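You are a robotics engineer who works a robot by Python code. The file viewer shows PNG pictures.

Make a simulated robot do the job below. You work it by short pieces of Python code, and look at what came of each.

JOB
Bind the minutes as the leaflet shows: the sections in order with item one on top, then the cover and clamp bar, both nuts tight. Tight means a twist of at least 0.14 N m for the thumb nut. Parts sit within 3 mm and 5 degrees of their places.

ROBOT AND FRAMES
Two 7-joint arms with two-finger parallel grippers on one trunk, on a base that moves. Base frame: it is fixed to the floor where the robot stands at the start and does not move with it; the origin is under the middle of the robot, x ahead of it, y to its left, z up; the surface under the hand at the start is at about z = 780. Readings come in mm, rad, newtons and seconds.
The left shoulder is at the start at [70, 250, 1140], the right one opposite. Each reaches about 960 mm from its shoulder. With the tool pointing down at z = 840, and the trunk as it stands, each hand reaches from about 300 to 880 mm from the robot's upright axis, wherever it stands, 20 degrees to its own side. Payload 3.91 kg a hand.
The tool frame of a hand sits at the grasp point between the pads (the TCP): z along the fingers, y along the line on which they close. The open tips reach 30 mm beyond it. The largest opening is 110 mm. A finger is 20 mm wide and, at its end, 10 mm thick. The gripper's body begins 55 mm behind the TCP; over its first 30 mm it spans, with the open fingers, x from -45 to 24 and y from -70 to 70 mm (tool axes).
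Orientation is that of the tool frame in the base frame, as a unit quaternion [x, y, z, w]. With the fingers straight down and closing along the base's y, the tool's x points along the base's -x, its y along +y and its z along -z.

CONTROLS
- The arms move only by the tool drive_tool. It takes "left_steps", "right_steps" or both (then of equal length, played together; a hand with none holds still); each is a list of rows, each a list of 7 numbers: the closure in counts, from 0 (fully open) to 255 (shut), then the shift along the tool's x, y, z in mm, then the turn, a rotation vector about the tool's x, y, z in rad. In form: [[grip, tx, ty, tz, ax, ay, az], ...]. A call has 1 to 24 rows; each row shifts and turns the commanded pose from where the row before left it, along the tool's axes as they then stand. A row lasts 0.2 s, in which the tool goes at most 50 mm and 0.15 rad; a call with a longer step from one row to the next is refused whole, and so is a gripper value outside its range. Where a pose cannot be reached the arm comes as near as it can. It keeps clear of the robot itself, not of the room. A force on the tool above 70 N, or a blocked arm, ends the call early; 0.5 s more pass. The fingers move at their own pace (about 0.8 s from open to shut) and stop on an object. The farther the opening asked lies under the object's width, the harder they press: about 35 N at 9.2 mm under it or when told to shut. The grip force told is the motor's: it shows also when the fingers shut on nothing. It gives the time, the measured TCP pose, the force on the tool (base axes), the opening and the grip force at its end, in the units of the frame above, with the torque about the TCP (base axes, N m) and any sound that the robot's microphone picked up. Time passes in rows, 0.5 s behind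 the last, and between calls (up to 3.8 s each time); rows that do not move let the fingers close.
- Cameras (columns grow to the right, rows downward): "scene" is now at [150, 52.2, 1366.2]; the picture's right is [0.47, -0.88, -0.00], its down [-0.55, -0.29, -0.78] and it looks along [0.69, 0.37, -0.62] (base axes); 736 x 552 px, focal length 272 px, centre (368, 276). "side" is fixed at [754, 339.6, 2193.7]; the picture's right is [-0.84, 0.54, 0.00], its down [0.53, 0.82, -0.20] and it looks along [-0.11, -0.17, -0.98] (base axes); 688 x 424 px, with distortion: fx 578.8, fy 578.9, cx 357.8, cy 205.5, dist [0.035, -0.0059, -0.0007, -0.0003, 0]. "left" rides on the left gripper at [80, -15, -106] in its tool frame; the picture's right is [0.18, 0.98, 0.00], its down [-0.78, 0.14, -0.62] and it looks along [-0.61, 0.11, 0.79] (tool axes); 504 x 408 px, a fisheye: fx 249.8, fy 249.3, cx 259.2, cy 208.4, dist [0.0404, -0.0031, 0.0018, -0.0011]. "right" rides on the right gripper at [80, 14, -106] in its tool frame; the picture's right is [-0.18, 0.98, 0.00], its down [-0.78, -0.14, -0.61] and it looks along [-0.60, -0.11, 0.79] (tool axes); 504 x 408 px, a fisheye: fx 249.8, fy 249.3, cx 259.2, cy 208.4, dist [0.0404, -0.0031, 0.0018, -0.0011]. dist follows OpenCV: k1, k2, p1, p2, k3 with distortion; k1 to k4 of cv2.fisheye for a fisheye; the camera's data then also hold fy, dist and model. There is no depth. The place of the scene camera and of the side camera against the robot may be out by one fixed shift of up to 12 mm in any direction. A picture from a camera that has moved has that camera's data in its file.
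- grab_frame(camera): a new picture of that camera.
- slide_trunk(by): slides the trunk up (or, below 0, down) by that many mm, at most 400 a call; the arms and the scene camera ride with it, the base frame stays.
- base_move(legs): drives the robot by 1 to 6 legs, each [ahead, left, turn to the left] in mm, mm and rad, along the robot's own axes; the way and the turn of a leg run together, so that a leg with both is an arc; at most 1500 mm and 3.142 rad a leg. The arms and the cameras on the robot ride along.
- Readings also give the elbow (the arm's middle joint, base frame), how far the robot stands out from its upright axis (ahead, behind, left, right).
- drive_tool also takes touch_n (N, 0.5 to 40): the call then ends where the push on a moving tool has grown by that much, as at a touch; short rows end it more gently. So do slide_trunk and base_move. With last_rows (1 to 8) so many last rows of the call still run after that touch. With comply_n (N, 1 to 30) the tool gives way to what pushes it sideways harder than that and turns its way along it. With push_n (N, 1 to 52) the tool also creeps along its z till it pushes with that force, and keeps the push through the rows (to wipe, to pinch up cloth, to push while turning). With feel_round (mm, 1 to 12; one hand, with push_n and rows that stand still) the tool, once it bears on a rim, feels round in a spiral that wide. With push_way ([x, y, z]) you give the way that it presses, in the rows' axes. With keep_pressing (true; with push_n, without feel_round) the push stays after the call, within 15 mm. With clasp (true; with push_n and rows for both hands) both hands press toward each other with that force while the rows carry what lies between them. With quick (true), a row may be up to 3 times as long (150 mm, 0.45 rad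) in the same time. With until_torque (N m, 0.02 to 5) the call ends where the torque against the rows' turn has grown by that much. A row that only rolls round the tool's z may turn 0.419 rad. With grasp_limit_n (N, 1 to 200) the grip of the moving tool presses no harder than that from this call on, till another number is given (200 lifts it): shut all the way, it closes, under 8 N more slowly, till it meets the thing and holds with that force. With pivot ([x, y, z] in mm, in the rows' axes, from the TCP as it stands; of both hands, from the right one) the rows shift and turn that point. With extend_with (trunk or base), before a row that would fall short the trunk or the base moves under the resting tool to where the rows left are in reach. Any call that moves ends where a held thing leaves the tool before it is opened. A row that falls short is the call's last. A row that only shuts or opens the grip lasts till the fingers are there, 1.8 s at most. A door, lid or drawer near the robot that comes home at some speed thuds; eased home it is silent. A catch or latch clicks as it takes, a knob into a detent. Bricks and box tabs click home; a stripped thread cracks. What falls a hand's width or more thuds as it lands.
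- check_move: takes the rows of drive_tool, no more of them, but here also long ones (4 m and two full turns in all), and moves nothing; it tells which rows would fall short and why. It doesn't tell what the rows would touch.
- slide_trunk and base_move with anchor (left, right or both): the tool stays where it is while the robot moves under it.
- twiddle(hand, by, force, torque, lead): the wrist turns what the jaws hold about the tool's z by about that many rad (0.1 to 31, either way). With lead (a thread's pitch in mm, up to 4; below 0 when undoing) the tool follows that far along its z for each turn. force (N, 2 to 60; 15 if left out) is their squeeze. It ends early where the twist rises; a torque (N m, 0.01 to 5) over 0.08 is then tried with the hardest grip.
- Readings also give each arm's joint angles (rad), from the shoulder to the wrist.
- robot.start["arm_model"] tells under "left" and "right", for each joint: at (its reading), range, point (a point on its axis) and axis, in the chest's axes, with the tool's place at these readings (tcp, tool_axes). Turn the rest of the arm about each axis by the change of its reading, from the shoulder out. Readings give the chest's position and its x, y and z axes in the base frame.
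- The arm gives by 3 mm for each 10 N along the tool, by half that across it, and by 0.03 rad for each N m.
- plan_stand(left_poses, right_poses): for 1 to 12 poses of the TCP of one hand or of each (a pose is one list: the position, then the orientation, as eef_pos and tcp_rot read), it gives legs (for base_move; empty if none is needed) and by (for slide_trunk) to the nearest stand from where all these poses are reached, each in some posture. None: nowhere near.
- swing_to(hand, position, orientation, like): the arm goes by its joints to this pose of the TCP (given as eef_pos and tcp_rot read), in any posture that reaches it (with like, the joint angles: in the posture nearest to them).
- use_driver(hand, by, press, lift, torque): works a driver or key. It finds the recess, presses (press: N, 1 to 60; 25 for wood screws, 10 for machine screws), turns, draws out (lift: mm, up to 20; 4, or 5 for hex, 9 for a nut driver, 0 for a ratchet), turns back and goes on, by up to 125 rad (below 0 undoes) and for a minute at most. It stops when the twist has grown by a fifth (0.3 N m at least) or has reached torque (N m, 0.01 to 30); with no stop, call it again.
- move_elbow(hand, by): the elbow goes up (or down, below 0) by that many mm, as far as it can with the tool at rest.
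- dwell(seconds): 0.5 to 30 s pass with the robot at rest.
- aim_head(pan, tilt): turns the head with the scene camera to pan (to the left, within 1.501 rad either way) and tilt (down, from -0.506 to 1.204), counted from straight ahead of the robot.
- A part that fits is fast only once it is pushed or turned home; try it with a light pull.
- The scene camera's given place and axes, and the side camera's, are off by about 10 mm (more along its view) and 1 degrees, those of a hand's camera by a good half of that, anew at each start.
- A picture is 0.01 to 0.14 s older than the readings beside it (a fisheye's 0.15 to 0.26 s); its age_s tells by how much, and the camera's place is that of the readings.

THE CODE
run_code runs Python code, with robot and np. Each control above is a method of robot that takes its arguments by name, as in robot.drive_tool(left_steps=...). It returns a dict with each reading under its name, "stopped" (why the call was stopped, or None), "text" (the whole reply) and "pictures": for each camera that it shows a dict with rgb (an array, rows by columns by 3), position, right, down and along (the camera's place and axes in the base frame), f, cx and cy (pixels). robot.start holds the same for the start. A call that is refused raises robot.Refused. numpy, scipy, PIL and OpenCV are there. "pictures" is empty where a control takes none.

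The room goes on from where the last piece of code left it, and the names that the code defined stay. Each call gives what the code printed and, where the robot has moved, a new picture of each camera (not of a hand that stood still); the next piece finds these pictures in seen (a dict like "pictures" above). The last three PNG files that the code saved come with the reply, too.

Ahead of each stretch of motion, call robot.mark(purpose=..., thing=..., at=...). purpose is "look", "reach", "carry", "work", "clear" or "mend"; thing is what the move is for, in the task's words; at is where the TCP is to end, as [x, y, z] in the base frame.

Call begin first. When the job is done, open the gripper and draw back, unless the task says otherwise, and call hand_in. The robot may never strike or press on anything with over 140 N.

Request:
begin()

```text
The code runs in /workdir/runs/start0.
time_s: 0.0
left_eef_pos: [477.5, 502.1, 1023.7]
left_tcp_rot: [0.0, 1.0, -0.001, -0.001]
left_force: [0.5, 0.1, 1.1]
left_ft_torque: [-0.01, -0.02, -0.04]
left_grip_width: 109.9
left_finger_force: 0.1
left_joint angles: [0.716, 1.283, -0.342, 1.899, 1.478, -2.007, 0.456]
left_elbow: [162.9, 631.3, 1063.2]
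right_eef_pos: [573.9, -67.2, 1132.7]
right_tcp_rot: [-0.001, 1.0, -0.002, 0.0]
right_force: [0.5, 0.7, -0.9]
right_ft_torque: [-0.01, 0.02, -0.01]
right_grip_width: 110.0
right_finger_force: 0.1
right_joint angles: [1.616, 0.379, -1.143, 1.613, 1.635, -2.011, 1.258]
right_elbow: [447.9, -378.6, 1167.4]
trunk travel left (down, up): [-575.0, 365.0]
robot x, y, heading: [1.2, -0.5, 0.002]
stands out: [624.0, 290.0, 712.0, 460.0]
chest position: [4.9, 2.6, 1140.0]
chest axes: [[1.0, 0.0, -0.0036], [0.0, 1.0, -0.0015], [0.0036, 0.0015, 1.0]]
head pan, tilt: [0.487, 0.667]
at 0 s; pictures: scene, right, left, side
```

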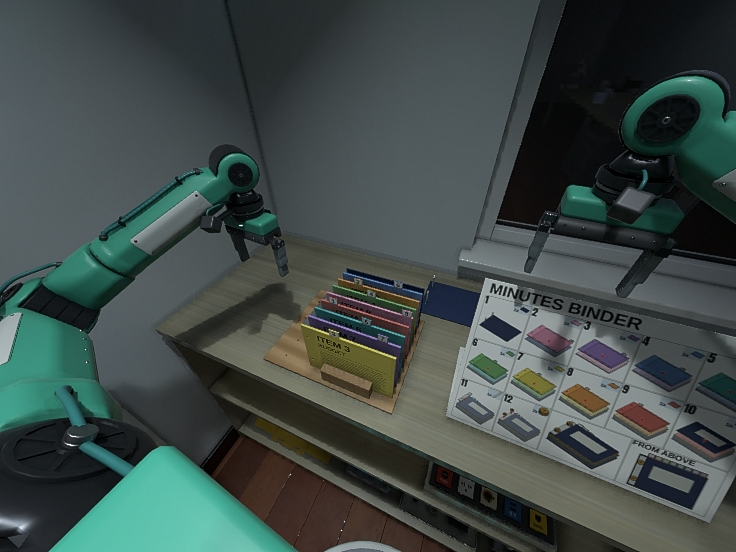

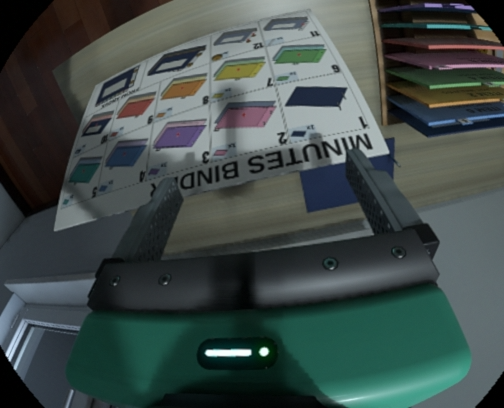

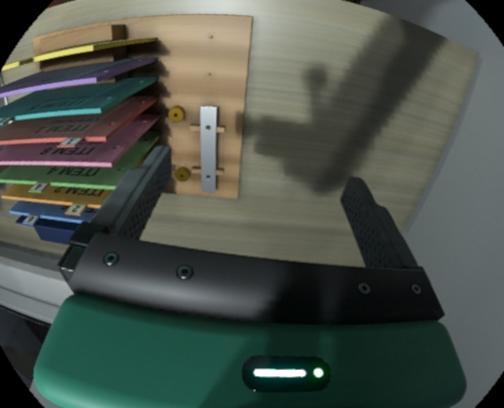

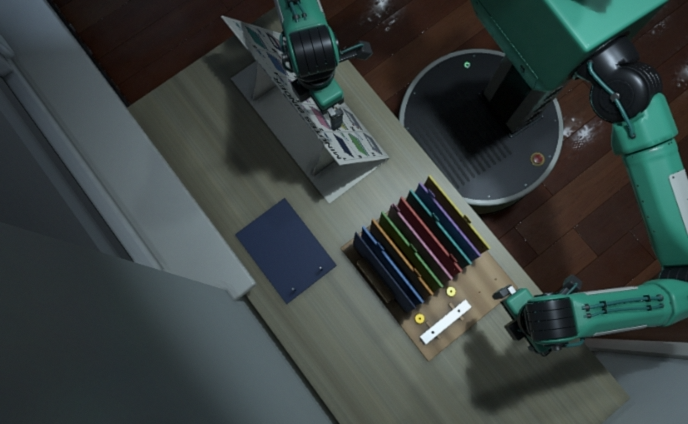

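```python
import numpy as np, cv2
from PIL import Image
S=robot.start
print(S.keys())
for k,v in S['pictures'].items():
    print(k,{a:(b if a!='rgb' else b.shape) for a,b in v.items()})
print(S['arm_model'])
def save(img,name,box=None,sc=1):
    if box is not None:
        x0,y0,x1,y1=box; img=img[y0:y1,x0:x1]
    img=cv2.resize(img,None,fx=sc,fy=sc,interpolation=cv2.INTER_CUBIC)
    Image.fromarray(img).save(name)
P=S['pictures']
save(P['scene']['rgb'],'a.png',(440,270,736,530),4)
save(P['scene']['rgb'],'b.png',(250,240,490,420),5)
save(P['side']['rgb'],'c.png',(220,160,520,370),4)
```

```text
dict_keys(['stopped', 'text', 'time_s', 'left_eef_pos', 'left_tcp_rot', 'left_force', 'left_ft_torque', 'left_grip_width', 'left_finger_force', 'left_joint angles', 'left_elbow', 'right_eef_pos', 'right_tcp_rot', 'right_force', 'right_ft_torque', 'right_grip_width', 'right_finger_force', 'right_joint angles', 'right_elbow', 'trunk travel left (down, up)', 'robot x, y, heading', 'stands out', 'chest position', 'chest axes', 'head pan, tilt', 'pictures', 'arm_model'])
scene {'position': array([ 150. ,   52.2, 1366.2]), 'right': array([ 4.677e-01, -8.839e-01, -4.000e-04]), 'down': array([-0.5496, -0.2904, -0.7833]), 'along': array([ 0.6923,  0.3666, -0.6216]), 'f': 272.4, 'cx': 368.0, 'cy': 276.0, 'age_s': 0.03, 'rgb': (552, 736, 3)}
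right {'position': array([ 494.7,  -52. , 1238.8]), 'right': array([ 1.779e-01,  9.841e-01, -7.000e-04]), 'down': array([ 0.7764, -0.14  ,  0.6145]), 'along': array([ 0.6045, -0.1099, -0.7889]), 'f': 249.8, 'cx': 259.2, 'cy': 208.4, 'fy': 249.3, 'dist': array([ 0.0404, -0.0031,  0.0018, -0.0011]), 'model': 'fisheye', 'age_s': 0.193, 'rgb': (408, 504, 3)}
left {'position': array([ 397.5,  487.6, 1130.6]), 'right': array([-1.778e-01,  9.841e-01,  5.000e-04]), 'down': array([0.7756, 0.1398, 0.6154]), 'along': array([ 0.6056,  0.1098, -0.7882]), 'f': 249.8, 'cx': 259.2, 'cy': 208.4, 'fy': 249.3, 'dist': array([ 0.0404, -0.0031,  0.0018, -0.0011]), 'model': 'fisheye', 'age_s': 0.215, 'rgb': (408, 504, 3)}
side {'position': array([ 754. ,  339.6, 2193.7]), 'right': array([-0.8394,  0.5435,  0.    ]), 'down': array([ 0.5323,  0.8221, -0.202 ]), 'along': array([-0.1098, -0.1696, -0.9794]), 'f': 578.8, 'cx': 357.8, 'cy': 205.5, 'fy': 578.9, 'dist': array([ 0.035 , -0.0059, -0.0007, -0.0003,  0.    ]), 'model': 'radial', 'age_s': 0.051, 'rgb': (424, 688, 3)}
{'left': {'at': [0.71506, 1.28282, -0.34208, 1.89909, 1.47847, -2.00678, 0.4564], 'range': [[-1.15192, 2.96706], [-0.40143, 2.56563], [-2.56563, 2.56563], [0.03491, 2.51327], [-2.86234, 2.86234], [-2.00713, 2.00713], [-3.00197, 3.00197]], 'point': [[65.9, 172.7, 0.8], [65.9, 248.3, 0.9], [88.3, 363.4, -24.5], [159.1, 630.1, -76.4], [264.6, 600.3, -27.6], [468.8, 499.7, 79.7], [469.1, 499.8, 24.7]], 'axis': [[0.0, -1.0, -0.0015], [0.7527, -0.001, 0.6583], [-0.1869, -0.9592, 0.2123], [0.3421, -0.2662, -0.9012], [-0.8115, 0.3999, -0.4262], [-0.4402, -0.8979, -0.0043], [-0.0058, -0.002, 1.0]], 'slides': [False, False, False, False, False, False, False], 'tcp': [469.9, 500.0, -110.3], 'tool_axes': [[-1.0, -0.0005, -0.0058], [-0.0005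, 1.0, 0.002], [0.0058, 0.002, -1.0]]}, 'right': {'at': [1.616, 0.37856, -1.14284, 1.61321, 1.63468, -2.01149, 1.25768], 'range': [[-1.15192, 2.96706], [-0.40143, 2.56563], [-2.56563, 2.56563], [0.03491, 2.51327], [-2.86234, 2.86234], [-2.00713, 2.00713], [-3.00197, 3.00197]], 'point': [[65.9, -176.1, 0.3], [65.9, -251.7, 0.2], [177.2, -296.0, 5.6], [443.4, -382.6, 26.8], [494.9, -287.5, 79.0], [564.3, -71.2, 187.1], [564.7, -71.1, 132.1]], 'axis': [[0.0, -1.0, -0.0015], [0.0489, 0.0015, -0.9988], [0.9281, -0.3696, 0.0449], [-0.1977, -0.3869, 0.9007], [0.276, 0.8597, 0.4299], [0.9513, -0.3082, 0.0055], [0.0064, 0.0019, -1.0]], 'slides': [False, False, False, False, False, False, False], 'tcp': [565.6, -70.9, -2.9], 'tool_axes': [[-1.0, 0.0002, -0.0064], [0.0002, 1.0, 0.0019], [0.0064, 0.0019, -1.0]]}}
at 0 s; pictures: a.png, b.png, c.png
```

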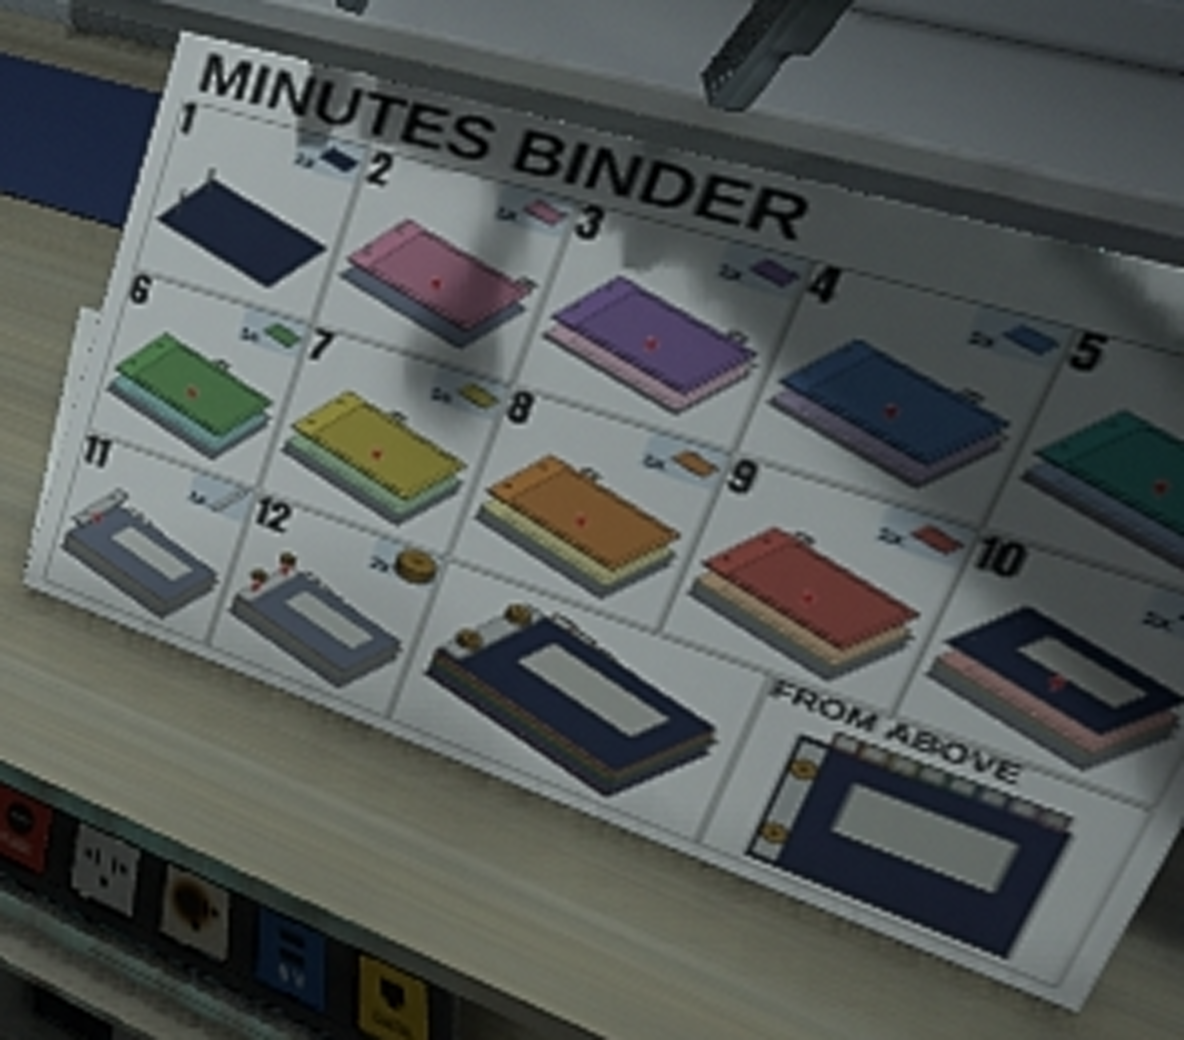

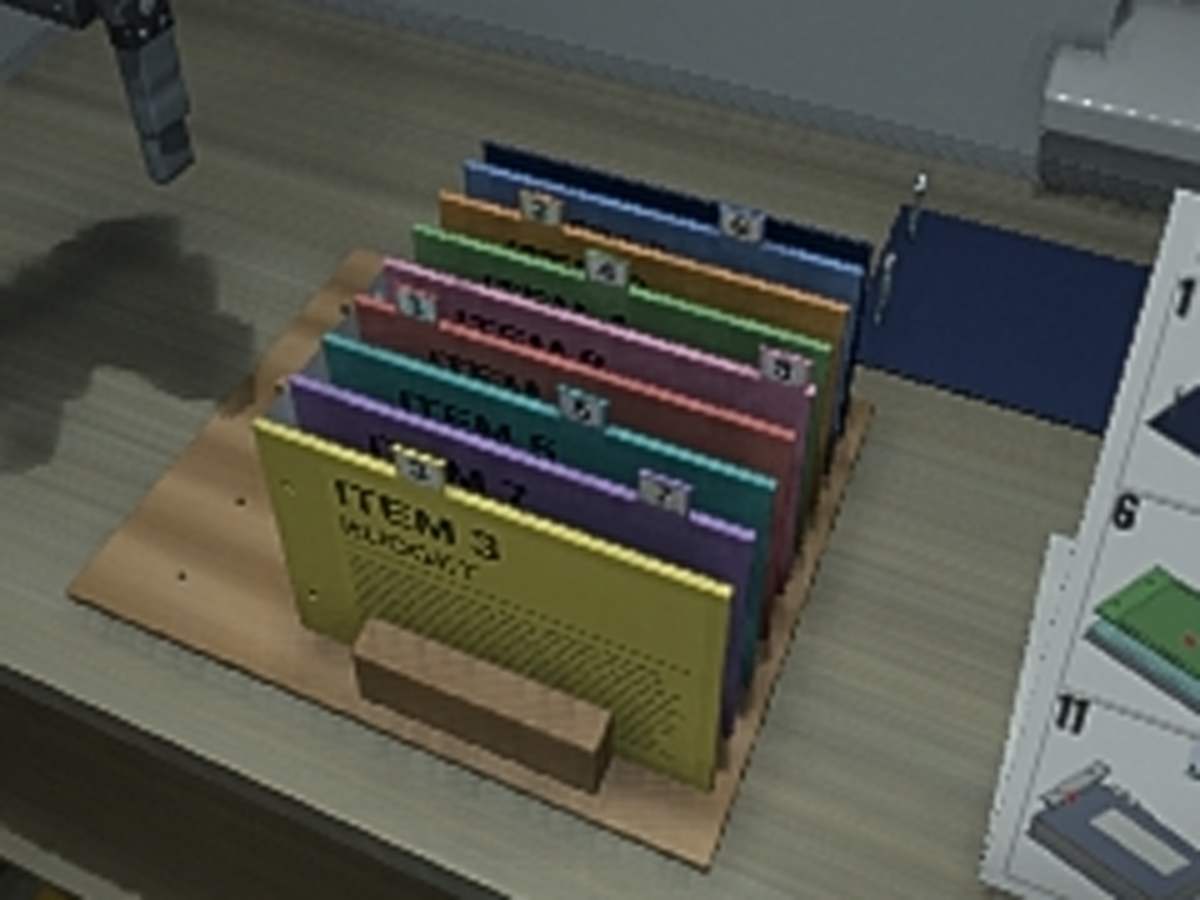

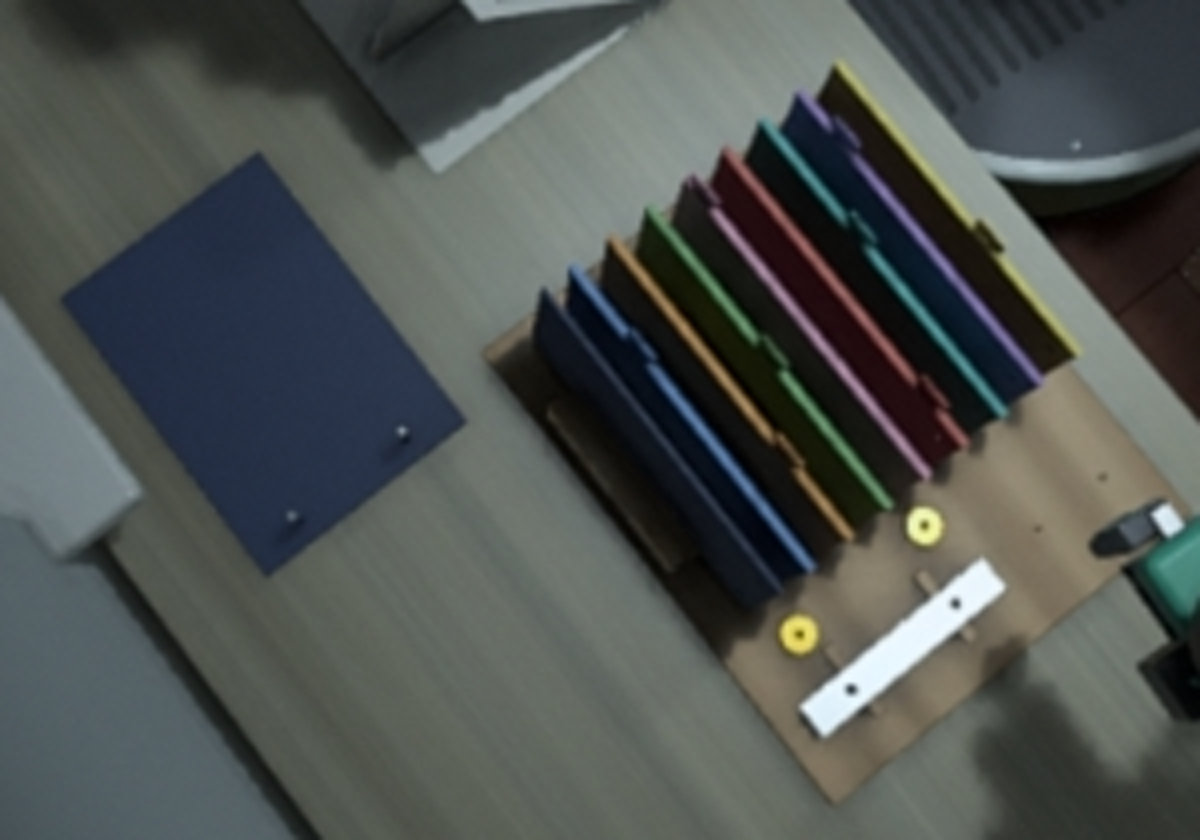

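```python
from scipy.spatial.transform import Rotation as Rot
from scipy.optimize import least_squares
np.set_printoptions(precision=1,suppress=True,linewidth=160)
def grab(cam,n=1):
    acc=None
    for i in range(n):
        r=robot.grab_frame(camera=cam)
        p=r['pictures'][cam]
        acc=p['rgb'].astype(float) if acc is None else acc+p['rgb']
    p=dict(p); p['rgb']=np.clip(acc/n+0.5,0,255).astype(np.uint8); p['t']=r.get('time_s')
    return p
def Rc(p): 
    M=np.array([p['right'],p['down'],p['along']]).T
    u,s,vt=np.linalg.svd(M); return u@vt
def proj(p,X):
    X=np.atleast_2d(np.array(X,float)); c=(X-p['position'])@Rc(p)
    fx=p['f']; fy=p.get('fy',fx); m=p.get('model')
    if m=='fisheye':
        r=np.hypot(c[:,0],c[:,1]); th=np.arctan2(r,c[:,2]); k=p['dist']
        td=th*(1+k[0]*th**2+k[1]*th**4+k[2]*th**6+k[3]*th**8)
        x=c[:,0]/np.maximum(r,1e-9)*td; y=c[:,1]/np.maximum(r,1e-9)*td
    else:
        x=c[:,0]/c[:,2]; y=c[:,1]/c[:,2]
        if m=='radial':
            k1,k2,p1,p2,k3=p['dist']; r2=x*x+y*y; g=1+k1*r2+k2*r2**2+k3*r2**3
            x,y=x*g+2*p1*x*y+p2*(r2+2*x*x), y*g+p1*(r2+2*y*y)+2*p2*x*y
    return np.stack([fx*x+p['cx'],fy*y+p['cy']],1)
def ray(p,uv):
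    fx=p['f']; fy=p.get('fy',fx); m=p.get('model')
    x=(uv[0]-p['cx'])/fx; y=(uv[1]-p['cy'])/fy
    if m=='fisheye':
        td=np.hypot(x,y); th=td; k=p['dist']
        for i in range(20): th=td/(1+k[0]*th**2+k[1]*th**4+k[2]*th**6+k[3]*th**8)
        d=np.array([x/td*np.sin(th),y/td*np.sin(th),np.cos(th)])
    else:
        if m=='radial':
            x,y=cv2.undistortPoints(np.array([[[x,y]]]),np.eye(3),np.array(p['dist']))[0,0]
        d=np.array([x,y,1.]); d/=np.linalg.norm(d)
    return Rc(p)@d
def onz(p,uv,z):
    d=ray(p,uv); return p['position']+d*(z-p['position'][2])/d[2]
def tri(obs):
    A=np.zeros((3,3)); b=np.zeros(3)
    for p,uv in obs:
        d=ray(p,uv); M=np.eye(3)-np.outer(d,d); A+=M; b+=M@p['position']
    X=np.linalg.solve(A,b)
    return X,[float(np.round(np.linalg.norm(proj(p,X)[0]-uv),1)) for p,uv in obs]
def zoom(p,name,box,sc,gain=1.0,gamma=1.0,pts=None,step=10):
    img=p['rgb'] if isinstance(p,dict) else p
    x0,y0,x1,y1=box
    im=img[y0:y1,x0:x1].astype(float)/255
    im=np.clip((im*gain)**gamma,0,1)*255
    im=cv2.resize(im.astype(np.uint8),None,fx=sc,fy=sc,interpolation=cv2.INTER_CUBIC)
    f=lambda u,v:(int(round((u-x0+0.5)*sc-0.5)),int(round((v-y0+0.5)*sc-0.5)))
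    for u in range((x0//step+1)*step,x1,step):
        a=f(u,y0)[0]; cv2.line(im,(a,0),(a,8),(255,255,0),1); cv2.putText(im,str(u),(a-12,20),0,0.35,(255,255,0),1)
    for v in range((y0//step+1)*step,y1,step):
        a=f(x0,v)[1]; cv2.line(im,(0,a),(8,a),(255,255,0),1); cv2.putText(im,str(v),(10,a+4),0,0.35,(255,255,0),1)
    if pts is not None:
        for u,v in pts: cv2.drawMarker(im,f(u,v),(255,0,0),cv2.MARKER_CROSS,9,1)
    Image.fromarray(im).save(name)
def unz(box,sc,a,b): return np.array([(a+0.5)/sc-0.5+box[0],(b+0.5)/sc-0.5+box[1]])
P0={c:grab(c,6) for c in ['scene','side','left','right']}
print(P0['scene']['t'])
zoom(P0['left'],'a.png',(0,0,270,260),4,gamma=0.8)
zoom(P0['right'],'b.png',(280,0,504,230),5,gamma=0.8)
zoom(P0['side'],'c.png',(100,0,688,424),2,gamma=0.7,step=50)
```

```text
None
at 0 s; pictures: a.png, b.png, c.png
```

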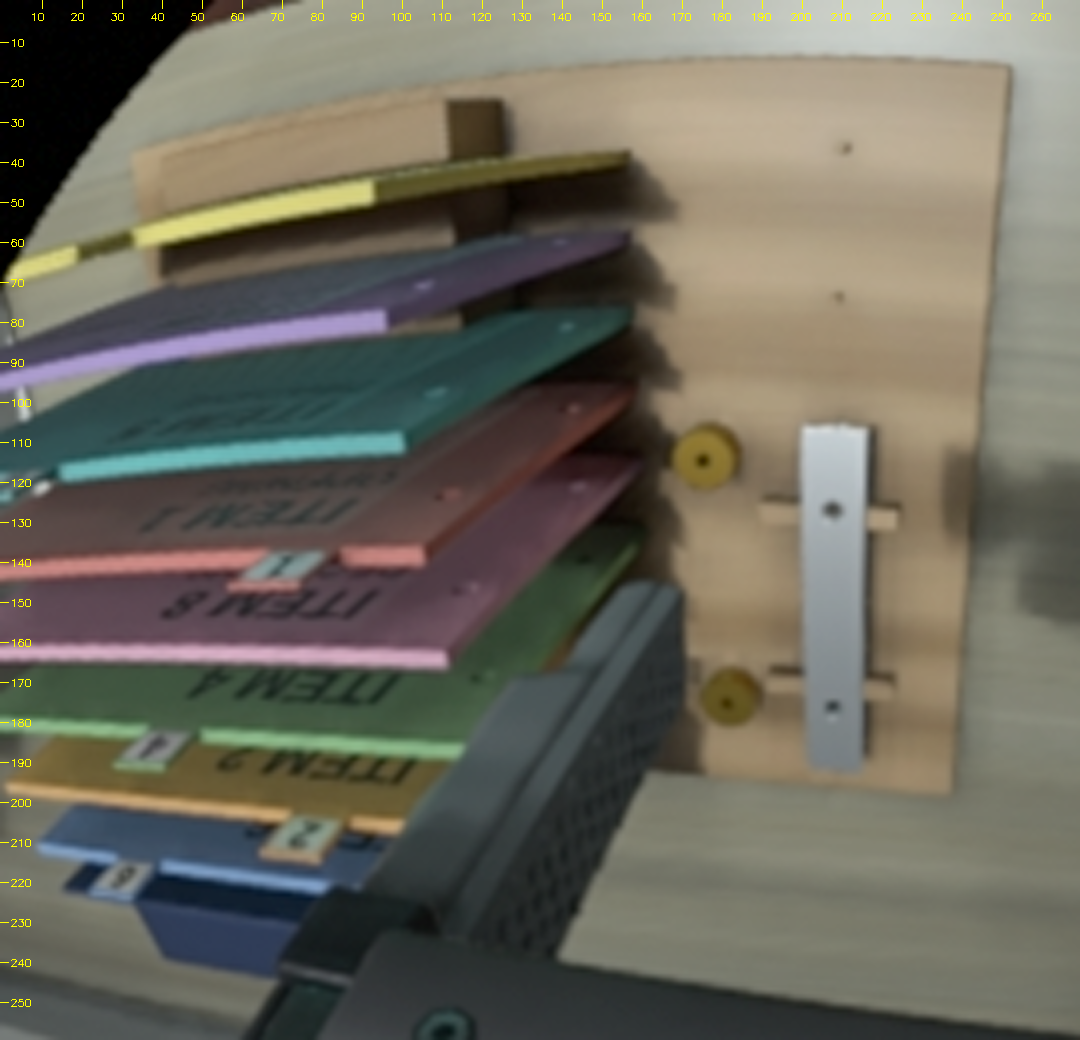

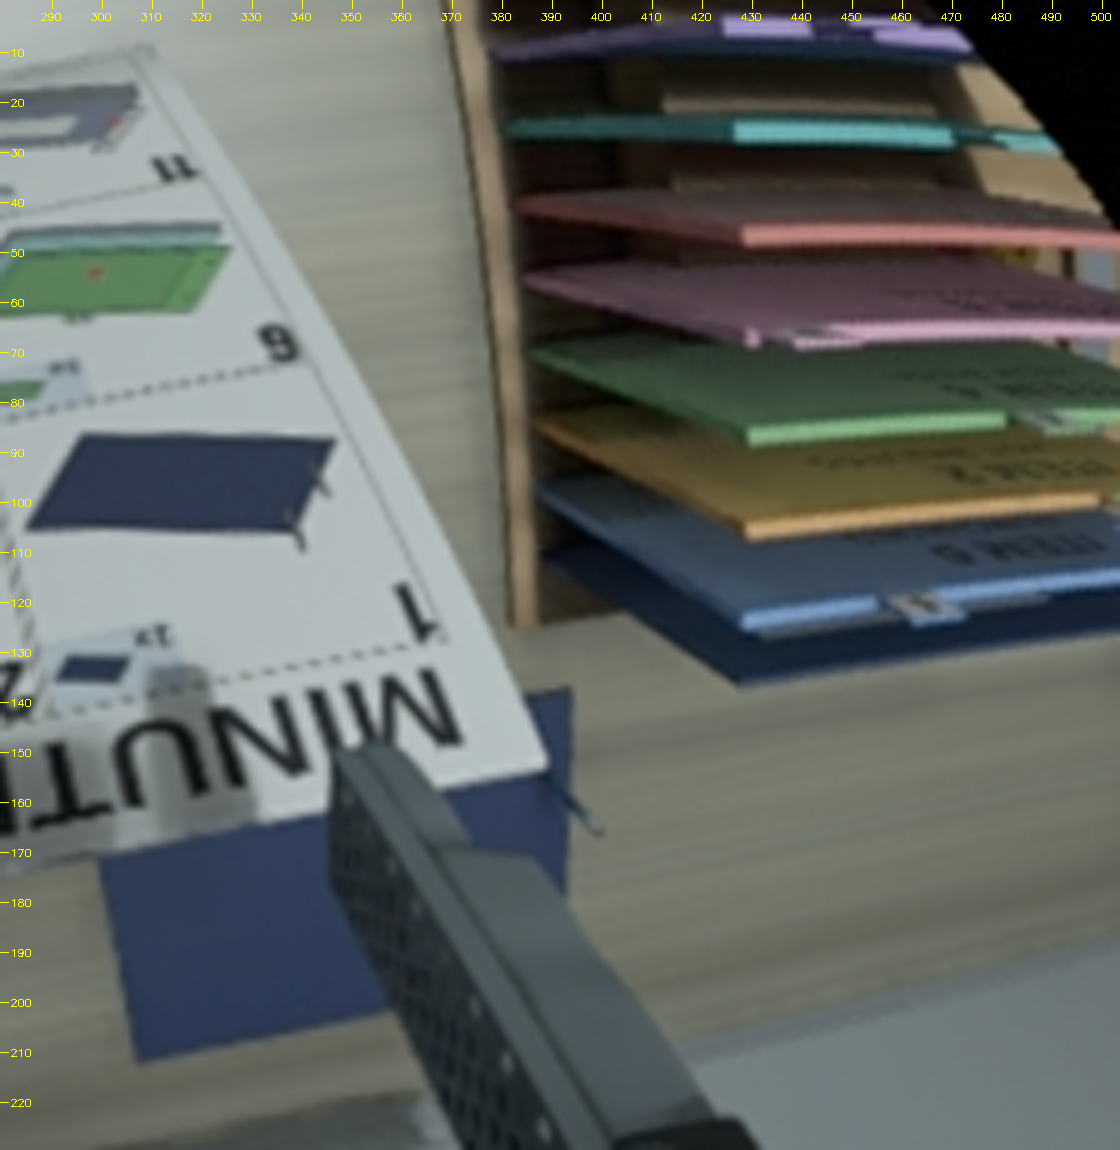

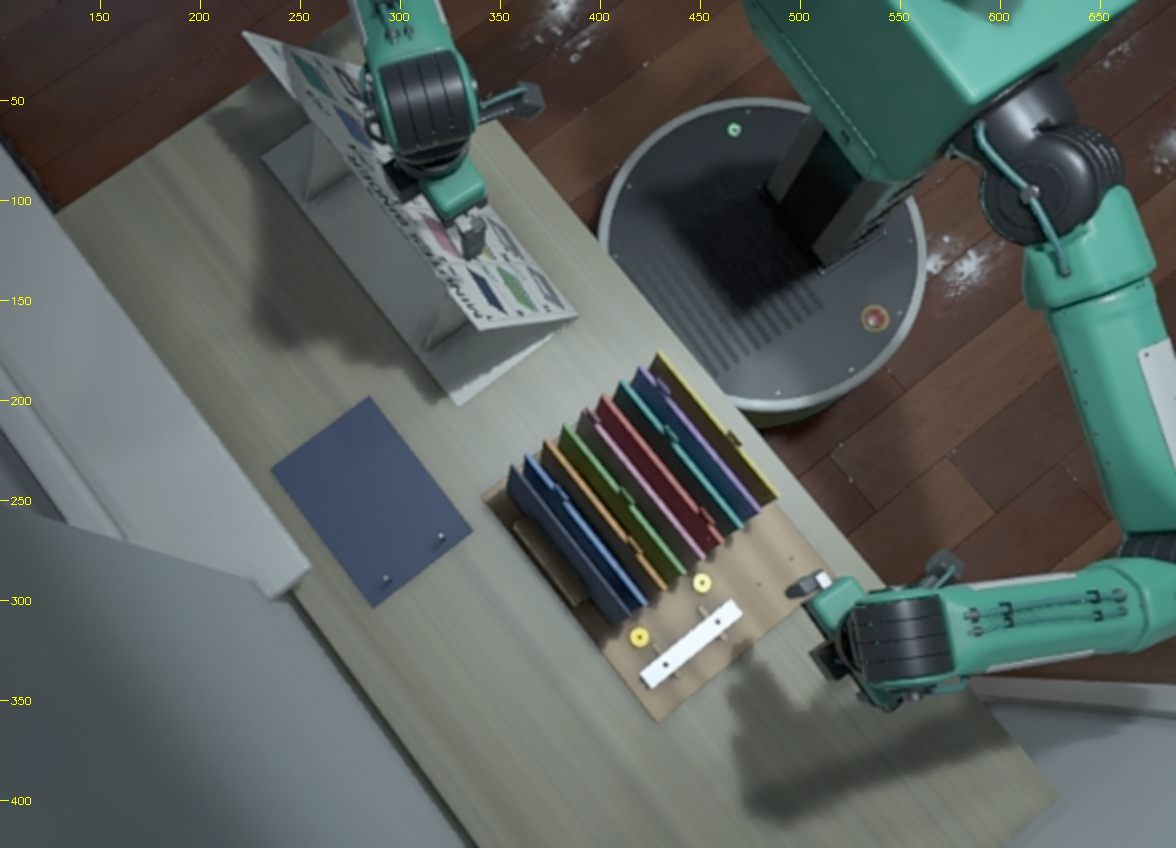

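```python
sd=lambda a,b:unz((220,160),4,a,b); sc_=lambda a,b:unz((250,240),5,a,b); lf=lambda a,b:unz((0,0),4,a,b); rt=lambda a,b:unz((280,0),5,a,b)
F={
'tray_nl':{'scene':sc_(68,596),'left':lf(1011,66)},
'tray_fl':{'side':sd(835,803),'left':lf(951,793),'scene':sc_(352,250)},
'tray_fr':{'side':sd(483,353),'right':rt(511,628),'scene':sc_(875,406)},
'dot1':{'side':sd(1103,477),'left':lf(846,148),'scene':sc_(182,576)},
'dot2':{'side':sd(1038,528),'left':lf(839,297),'scene':sc_(241,501)},
'nut1':{'side':sd(924,526),'left':lf(703,460)},
'nut2':{'side':sd(799,634),'left':lf(727,703)},
'bh1':{'side':sd(955,603),'left':lf(833,510)},
'bh2':{'side':sd(851,689),'left':lf(833,707)},
'yelL':{'side':sd(1078,354),'left':lf(374,192),'scene':sc_(257,423)},
'yelR':{'side':sd(838,64),'scene':sc_(730,593)},
'purL':{'side':sd(1040,383),'left':lf(387,320),'scene':sc_(292,379)},
'purR':{'side':sd(800,94),'scene':sc_(753,535)},
'teaL':{'side':sd(1003,415),'left':lf(404,441),'scene':sc_(325,337)},
'teaR':{'side':sd(763,123),'scene':sc_(775,484),'right':rt(734,131)},
'redL':{'side':sd(965,445),'left':lf(425,555),'scene':sc_(357,298)},
'redR':{'side':sd(726,151),'scene':sc_(795,434),'right':rt(743,236)},
'pinL':{'side':sd(928,476),'left':lf(448,659),'scene':sc_(386,262)},
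'pinR':{'side':sd(689,180),'scene':sc_(813,389),'right':rt(746,338)},
'greL':{'side':sd(889,507),'scene':sc_(414,228)},
'greR':{'side':sd(650,210),'scene':sc_(830,346),'right':rt(748,436)},
'oraL':{'side':sd(851,538),'scene':sc_(441,194)},
'oraR':{'side':sd(613,240),'scene':sc_(848,308),'right':rt(746,531)},
'bluL':{'side':sd(812,570),'scene':sc_(466,163)},
'bluR':{'side':sd(574,268),'scene':sc_(863,270),'right':rt(742,621)},
'covL':{'side':sd(777,592),'scene':sc_(484,144)},
'covR':{'side':sd(544,289),'scene':sc_(870,245),'right':rt(738,683)},
'base_nl':{'side':sd(467,421),'right':rt(571,687)},
'base_fl':{'side':sd(268,577),'scene':sc_(904,205)},
'base_fr':{'side':sd(63,298),'right':rt(136,1062)},
'post1':{'side':sd(402,432),'right':rt(598,830),'scene':sc_(889,258)},
'post2':{'side':sd(292,516),'scene':sc_(921,180)},
'leafTL':{'side':unz((100,0),2,478,330),'right':rt(548,768),'scene':unz((440,270),4,183,32)},
'leafBL':{'side':unz((100,0),2,578,316),'scene':unz((440,270),4,24,585),'right':rt(152,43)},
}
for k,o in F.items():
    X,e=tri([(P0[c],uv) for c,uv in o.items()]); print(k,X,e)
```

```text
tray_nl [374.7 470.  791.5] [3.4, 6.1]
tray_fl [657.1 497.  782.7] [0.8, 4.0, 1.7]
tray_fr [685.4 160.2 786.4] [1.8, 3.7, 1.9]
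dot1 [411.3 426.8 788.9] [2.1, 7.7, 2.5]
dot2 [461.7 430.6 786.9] [2.0, 7.7, 2.6]
nut1 [519.4 389.8 781.5] [2.2, 3.5]
nut2 [620.1 401.8 784.3] [1.9, 2.7]
bh1 [531.5 438.5 781.4] [1.5, 2.3]
bh2 [613.1 445.6 786.3] [1.5, 2.1]
yelL [418.6 355.3 934.3] [2.4, 9.6, 1.9]
yelR [440.8 149.4 930.7] [0.5, 0.6]
purL [445.6 357.2 933.8] [2.2, 8.7, 1.8]
purR [468.6 152.1 931.2] [0.6, 0.7]
teaL [472.9 359.9 933.6] [2.2, 8.2, 1.7]
teaR [491.5 154.4 935.3] [2.1, 1.6, 4.2]
redL [500.3 362.  933.3] [1.9, 7.2, 1.7]
redR [518.3 156.6 936.2] [1.9, 1.7, 4.0]
pinL [527.5 364.5 933.1] [1.8, 6.2, 1.6]
pinR [545.  159.  935.8] [1.8, 1.7, 3.9]
greL [558.1 368.5 933.9] [0.6, 0.6]
greR [572.3 161.5 935.7] [1.9, 1.8, 4.2]
oraL [585.  370.6 935.3] [0.8, 0.7]
oraR [599.2 163.8 935.1] [1.8, 2.2, 3.9]
bluL [612.3 373.1 935.5] [0.9, 0.8]
bluR [626.  165.7 935.7] [1.7, 2.1, 3.9]
covL [633.6 373.7 933.4] [0.3, 0.2]
covR [645.8 167.8 935. ] [1.5, 1.6, 3.8]
base_nl [715.5 193.6 776.8] [2.2, 2.5]
base_fl [871.3 201.4 785.2] [1.6, 1.2]
base_fr [887.5  -8.1 769.9] [1.3, 1.3]
post1 [753. 181. 837.] [1.6, 3.5, 1.7]
post2 [836.8 185.5 836.6] [1.1, 0.8]
leafTL [ 607.5   47.2 1042.8] [1.9, 6.1, 2.0]
leafBL [457.3  35.5 787.5] [2.6, 1.5, 4.2]
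at 0 s; pictures: none, as the robot has not moved
```

```python
def T_of(r,h):
    return np.array(r[h+'_eef_pos'],float),Rot.from_quat(r[h+'_tcp_rot']).as_matrix()
tips=np.array([[x,y,30] for y in(-65,-55,55,65) for x in(-10,10)],float)
ims=[]
for h in ['left','right']:
    p,R=T_of(S,h); uv=proj(P0[h],tips@R.T+p); print(h,uv.tolist())
    zoom(P0[h],h+'.png',(60,120,450,300),3,gamma=0.6,pts=uv,step=20)
im=np.vstack([np.array(Image.open(h+'.png')) for h in['left','right']]); Image.fromarray(im).save('a.png')
pts=np.vstack([proj(P0['scene'],tips@T_of(S,h)[1].T+T_of(S,h)[0]) for h in['left','right']])
zoom(P0['scene'],'b.png',(420,150,700,330),4,gamma=0.6,pts=pts,step=20)
zoom(P0['scene'],'c.png',(140,150,340,370),4,gamma=0.6,pts=pts,step=20)
```

```text
left [[159.74396742491058, 175.98420410368485], [158.6260546613359, 148.7761098337673], [174.0465537937232, 177.87048985187377], [173.8613559960346, 150.56181826270677], [333.9322743365744, 201.46224074247428], [344.09072149165445, 177.5177361752279], [346.5533090888238, 203.52034972437514], [357.2476821743747, 180.14116139508056]]
right [[170.06970256981748, 204.34483608621173], [159.17923257196261, 180.83844043282892], [182.72524431577716, 202.21137026935023], [172.36497532176884, 178.13009711969752], [343.3821490762311, 177.62837257846132], [343.3959778832556, 150.10099426182447], [357.75810989695975, 175.65442124639392], [358.71109860746327, 148.2277000881582]]
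at 0 s; pictures: a.png, b.png, c.png
```

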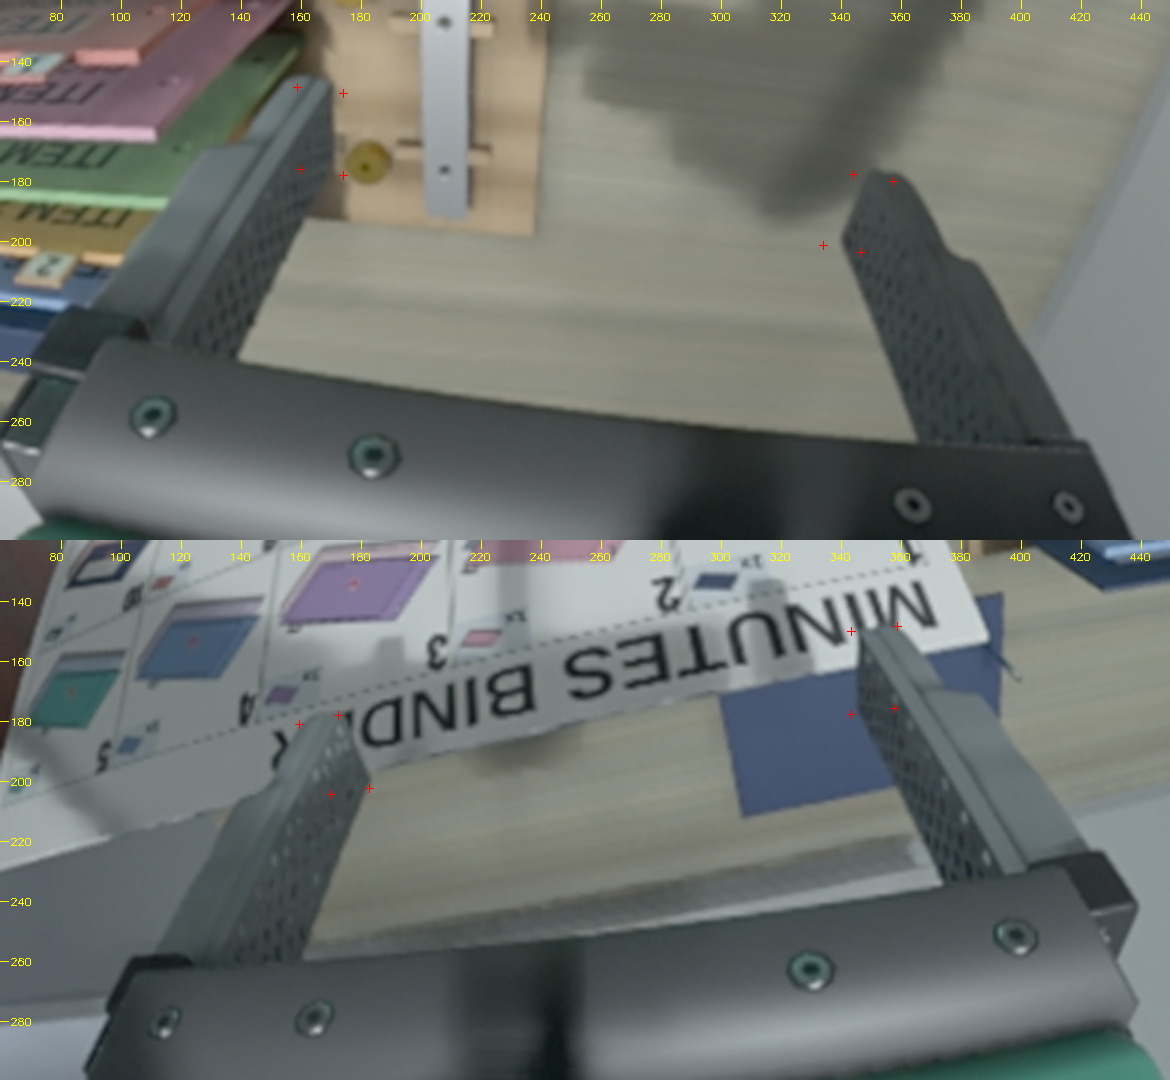

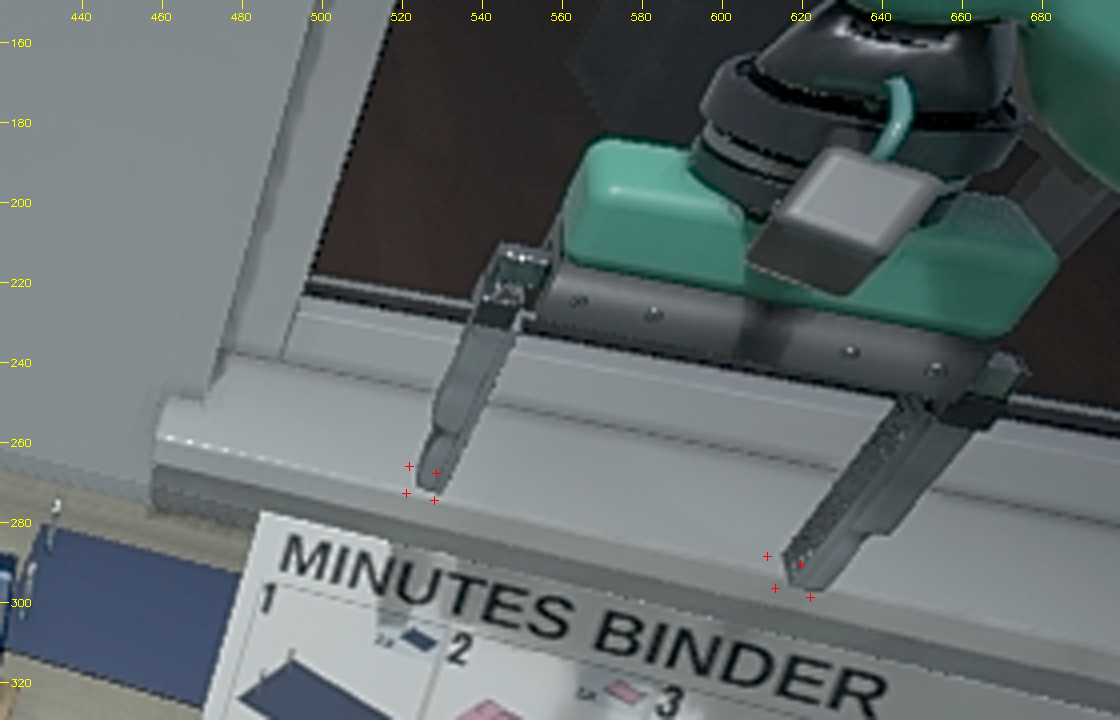

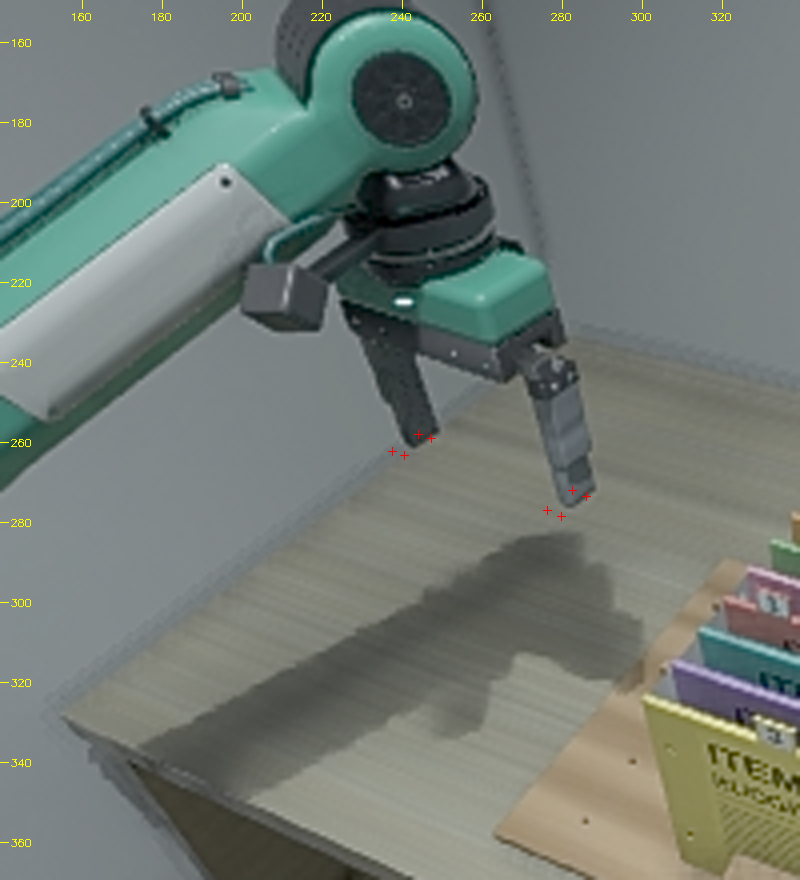

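```python
MOUNT={}
for h in ['left','right']:
    p,R=T_of(S,h); MOUNT[h]=(R.T@(P0[h]['position']-p),R.T@Rc(P0[h])); print(MOUNT[h][0])
CAL={c:np.zeros(6) for c in P0}
def cor(p,c,cal=None):
    d=(cal or CAL)[c]; R=Rc(p); q=dict(p)
    q['position']=p['position']+R@d[:3]; R2=R@Rot.from_rotvec(d[3:]).as_matrix()
    q['right'],q['down'],q['along']=R2.T
    return q
OBS=[(k,P0[c],c,np.array(uv),0.6) for k,o in F.items() for c,uv in o.items()]
KN=[]
def kn(h,c,loc,uv,s,r=S,pic=None):
    p,R=T_of(r,h); KN.append((R@np.array(loc,float)+p,pic or P0[c],c,np.array(uv,float),s))
for loc,uv in [((10,-55,30),(170,148)),((-10,-55,30),(170,175)),((10,55,30),(350,176.5)),((-10,55,30),(340,199.5))]: kn('left','left',loc,uv,1.5)
for loc,uv in [((10,-55,30),(172.5,177.5)),((-10,-55,30),(183,200.5)),((10,55,30),(346,149)),((-10,55,30),(345.5,175))]: kn('right','right',loc,uv,1.5)
kn('right','scene',(0,60,30),(527,269.5),1.2);kn('right','scene',(0,-60,30),(620,293.5),1.2)
kn('left','scene',(0,60,30),(245,259),1.2);kn('left','scene',(0,-60,30),(284,274),1.2)
def BA(OBS,KN,extra=None):
    names=sorted(set(o[0] for o in OBS)); cams=list(CAL)
    X0=[tri([(cor(p,c),uv) for k,p,c,uv,s in OBS if k==n])[0] for n in names]
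    sig={c:np.array([3.5]*3+[0.007]*3) if c in('left','right') else np.array([8,8,12]+[0.013]*3) for c in cams}
    groups={}
    for k,p,c,uv,s in OBS: groups.setdefault(id(p),[p,c,[],[],[]]); g=groups[id(p)]; g[2].append(names.index(k)); g[3].append(uv); g[4].append(s)
    def res(x):
        cal={c:x[6*i:6*i+6] for i,c in enumerate(cams)}; X=x[6*len(cams):].reshape(-1,3); r=[]
        for p,c,ii,uv,s in groups.values(): r.append(((proj(cor(p,c,cal),X[ii])-np.array(uv))/np.array(s)[:,None]).ravel())
        for Y,p,c,uv,s in KN: r.append((proj(cor(p,c,cal),Y)[0]-uv)/s)
        for c in cams: r.append(cal[c]/sig[c])
        if extra: r.append(np.array(extra(dict(zip(names,X)))))
        return np.concatenate(r)
    o=least_squares(res,np.concatenate([CAL[c] for c in cams]+X0),loss='soft_l1',f_scale=2,x_scale='jac')
    for i,c in enumerate(cams): CAL[c]=o.x[6*i:6*i+6]; print(c,CAL[c][:3],np.degrees(CAL[c][3:]))
    print('rms',np.sqrt(np.mean(o.fun**2)))
    return dict(zip(names,o.x[6*len(cams):].reshape(-1,3)))
def ex(X):
    r=[]
    for grp in (['tray_nl','tray_fl','tray_fr','dot1','dot2'],[k for k in X if k[-1] in'LR' and len(k)==4],['base_nl','base_fl','base_fr'],['post1','post2']):
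        z=np.array([X[k][2] for k in grp]); r+=list((z-z.mean())/0.5)
    return r
X=BA(OBS,KN,ex)
for k in F: print(k,X[k])
C={c:cor(P0[c],c) for c in P0}
s2=lambda a,b:unz((100,0),2,a,b); s3=lambda a,b:unz((420,150),4,a,b)
zt=X['base_fl'][2]-2
print('sill corner',tri([(C['side'],s2(311,568)),(C['scene'],s3(158,440))]))
print('sill wall',tri([(C['side'],s2(272,602)),(C['scene'],s3(163,398))]))
for uv in [(478,845),(294,598),(56,212),(1058,797),(500,125),(880,585)]: print('table',uv,onz(C['side'],s2(*uv),zt))
for uv in [(458,405),(262,157),(578,316)]: print('leaf foot',uv,onz(C['side'],s2(*uv),zt+3))
print('leaf TR',onz(C['side'],s2(244,33),X['leafTL'][2]))
```

```text
[  80.2  -14.7 -106.7]
[  79.2   14.9 -106.2]
scene [-3.7 -2.3 -0.4] [-0.6 -0.2 -0. ]
side [-4.   3.4  2.8] [0.3 0.4 0.2]
left [-1.5 -0.9  7.9] [-0.5  0.2 -0.2]
right [-0.5  0.5  1.1] [-0.2 -0.2 -0.1]
rms 0.4476760129664977
tray_nl [375.6 473.8 785. ]
tray_fl [651.  496.7 785.2]
tray_fr [680.6 160.  785.1]
dot1 [408.9 428.2 785.3]
dot2 [458.5 431.9 785.2]
nut1 [517.2 392.5 796.8]
nut2 [615.3 403.7 796.1]
bh1 [528.6 439.7 799.5]
bh2 [608.1 446.3 799.5]
yelL [416.8 357.9 932.6]
yelR [433.6 150.8 932.7]
purL [443.6 360.1 932.6]
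purR [461.4 153.4 932.7]
teaL [470.2 362.5 932.7]
teaR [488.  155.2 932.7]
redL [497.2 364.7 932.7]
redR [515.  157.6 932.8]
pinL [524.  367.2 932.7]
pinR [541.9 159.8 932.7]
greL [550.8 369.3 932.7]
greR [568.9 162.2 932.7]
oraL [577.8 371.6 932.8]
oraR [595.9 164.3 932.7]
bluL [605.  374.  932.7]
bluR [622.8 166.3 932.8]
covL [626.1 374.1 932.6]
covR [642.3 168.1 932.7]
base_nl [710.8 190.5 782.1]
base_fl [861.8 202.5 782.1]
base_fr [877.8  -9.2 782.1]
post1 [748.4 180.9 835.2]
post2 [827.6 186.4 835.1]
leafTL [ 603.8   48.3 1042.6]
leafBL [452.7  36.  783.8]
sill corner (array([891. , 133.4, 872.9]), [0.8, 0.6])
sill wall (array([946.2, 142.9, 876.7]), [0.7, 0.5])
table (478, 845) [901.9 496.6 780.1]
table (294, 598) [935.3 140.4 780.1]
table (56, 212) [ 937.4 -445.5  780.1]
table (1058, 797) [311.2 817.8 780.1]
table (500, 125) [ 394.4 -238.5  780.1]
table (880, 585) [336.2 512.7 780.1]
leaf foot (458, 405) [643.1  48.5 783.1]
leaf foot (262, 157) [ 678.6 -367.2  783.1]
leaf foot (578, 316) [453.9  34.2 783.1]
leaf TR [ 636.4 -370.1 1042.6]
at 0 s; pictures: none, as the robot has not moved
```

```python
AM=S['arm_model']
def rod(a,t):
    K=np.array([[0,-a[2],a[1]],[a[2],0,-a[0]],[-a[1],a[0],0]]); return np.eye(3)+np.sin(t)*K+(1-np.cos(t))*K@K
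ARM={h:dict(q0=np.array(AM[h]['at']),pt=np.array(AM[h]['point']),ax=np.array([np.array(a)/np.linalg.norm(a) for a in AM[h]['axis']]),tcp=np.array(AM[h]['tcp']),R=np.array(AM[h]['tool_axes']).T,rng=np.array(AM[h]['range'])) for h in AM}
def fk(h,q,ch):
    A=ARM[h]; R=ch[1].copy(); t=ch[0].copy(); pts=[];axs=[]
    for i in range(7):
        pts.append(R@A['pt'][i]+t); axs.append(R@A['ax'][i])
        Ri=rod(A['ax'][i],q[i]-A['q0'][i]); t=t+R@(A['pt'][i]-Ri@A['pt'][i]); R=R@Ri
    return R@A['tcp']+t,R@A['R'],np.array(pts),np.array(axs)
def chest(r): return np.array(r['chest position'],float),np.array(r['chest axes'],float).T
def Rz(a): return rod([0,0,1.],a)
def stand(bx,by,psi,z): return np.array([bx,by,z])+Rz(psi)@[4,3,0],Rz(psi)
for h in AM:
    p,R,pts,_=fk(h,S[h+'_joint angles'],chest(S)); print(h,p,S[h+'_eef_pos'],np.linalg.norm(pts[3]-pts[1]),np.linalg.norm(pts[5]-pts[3]))
def ik(h,p,R,ch,q,iters=60):
    q=np.array(q,float); rg=ARM[h]['rng']
    for i in range(iters):
        a,Ra,pts,axs=fk(h,q,ch); e=np.concatenate([(p-a)/300,Rot.from_matrix(R@Ra.T).as_rotvec()])
        if np.linalg.norm(e)<1e-4: return q
        J=np.vstack([np.cross(axs,a-pts).T/300,axs.T]); d=J.T@np.linalg.solve(J@J.T+1e-3*np.eye(6),e)
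        d*=min(1,0.4/np.abs(d).max()); q=np.clip(q+d,rg[:,0],rg[:,1])
    return None
rs=np.random.RandomState(0)
def allik(h,p,R,ch,n=40):
    rg=ARM[h]['rng']; out=[]
    for i in range(n):
        q=ik(h,p,R,ch,rg[:,0]+(rg[:,1]-rg[:,0])*(0.1+0.8*rs.rand(7)))
        if q is not None: out.append(q)
    return out
LT0=np.array([603.8,48.3,1042.6]);LT1=np.array([636.4,-370,1042.6]);LB0=np.array([452.7,36,783]);LB1=LB0+LT1-LT0
LEAF=np.array([LB0+(LB1-LB0)*u+(LT0-LB0)*v for u in np.linspace(0,1,43) for v in np.linspace(0,1,16)])
def segd(a,b,Pn):
    d=b-a; t=np.clip((Pn-a)@d/(d@d),0,1); return np.linalg.norm(Pn-a-t[:,None]*d,axis=1).min()
def leafd(h,q,ch):
    p,R,pts,_=fk(h,q,ch); return min(segd(pts[1],pts[3],LEAF),segd(pts[3],pts[5],LEAF),segd(pts[5],p,LEAF))
YB=np.radians(4.4); PM=np.array([788,183.6,835.])
def placepose(zh,th,L=203):
    z=Rz(YB)@[0,np.cos(th),-np.sin(th)]; x=Rz(YB)@[-1,0,0]; R=np.array([x,np.cross(z,x),z]).T
    return np.array([PM[0],PM[1],zh])-L*z,R
pp,RP=placepose(797,np.radians(13)); print(pp)
np.set_printoptions(precision=2)
for bx,by,psi,z in [(55,0,25,1200),(55,0,35,1140),(55,0,35,1220),(55,0,35,1300),(55,0,45,1220),(60,-70,35,1220),(60,-70,45,1220),(50,70,35,1220),(55,0,55,1220)]:
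    ch=stand(bx,by,np.radians(psi),z); qs=allik('right',pp,RP,ch)
    if not qs: print(bx,by,psi,z,'none'); continue
    d=[leafd('right',q,ch) for q in qs]; i=np.argmax(d)
    print(bx,by,psi,z,len(qs),'min/max',round(min(d)),round(d[i]),qs[i],fk('right',qs[i],ch)[2][3].round())
print(robot.check_move(right_steps=[[0,0,0,50,0,0,0]])['text'])
```

```text
left [ 474.5  502.6 1027.7] [477.5, 502.1, 1023.7] 400.5417405240115 370.52216590576126
right [ 570.6  -68.4 1135.1] [573.9, -67.2, 1132.7] 400.43723781393857 370.518643914651
[803.2 -13.6 842.7]
55 0 25 1200 23 min/max 2 65 [1.52 0.12 2.57 1.13 1.95 1.77 2.11] [ 605.  -81. 1166.]
55 0 35 1140 28 min/max 2 86 [ 1.69  0.28  2.5   1.39 -1.28 -1.86 -1.13] [ 636.  -45. 1170.]
55 0 35 1220 28 min/max 2 89 [ 1.5   0.31  2.57  1.21 -1.2  -1.83 -1.14] [ 638.  -55. 1176.]
55 0 35 1300 28 min/max 2 86 [ 1.26  0.84 -2.57  0.97 -2.19 -1.23 -1.05] [ 632. -254. 1202.]
55 0 45 1220 24 min/max 1 110 [1.5  0.52 2.57 1.3  1.88 1.88 1.91] [ 667.  -32. 1180.]
60 -70 35 1220 21 min/max 2 86 [ 1.51  0.88 -2.57  1.23 -2.23 -1.02 -1.03] [ 647. -331. 1187.]
60 -70 45 1220 22 min/max 2 104 [ 1.52  0.38  2.57  1.34 -1.15 -1.83 -1.19] [ 657.  -51. 1185.]
50 70 35 1220 19 min/max 2 91 [1.47 0.43 2.57 1.16 1.85 1.88 1.99] [ 643.  -36. 1169.]
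55 0 55 1220 25 min/max 3 125 [1.48 0.74 2.57 1.35 1.83 1.93 1.84] [ 690.  -11. 1179.]
every row is in reach
at 0 s; pictures: scene, side
```

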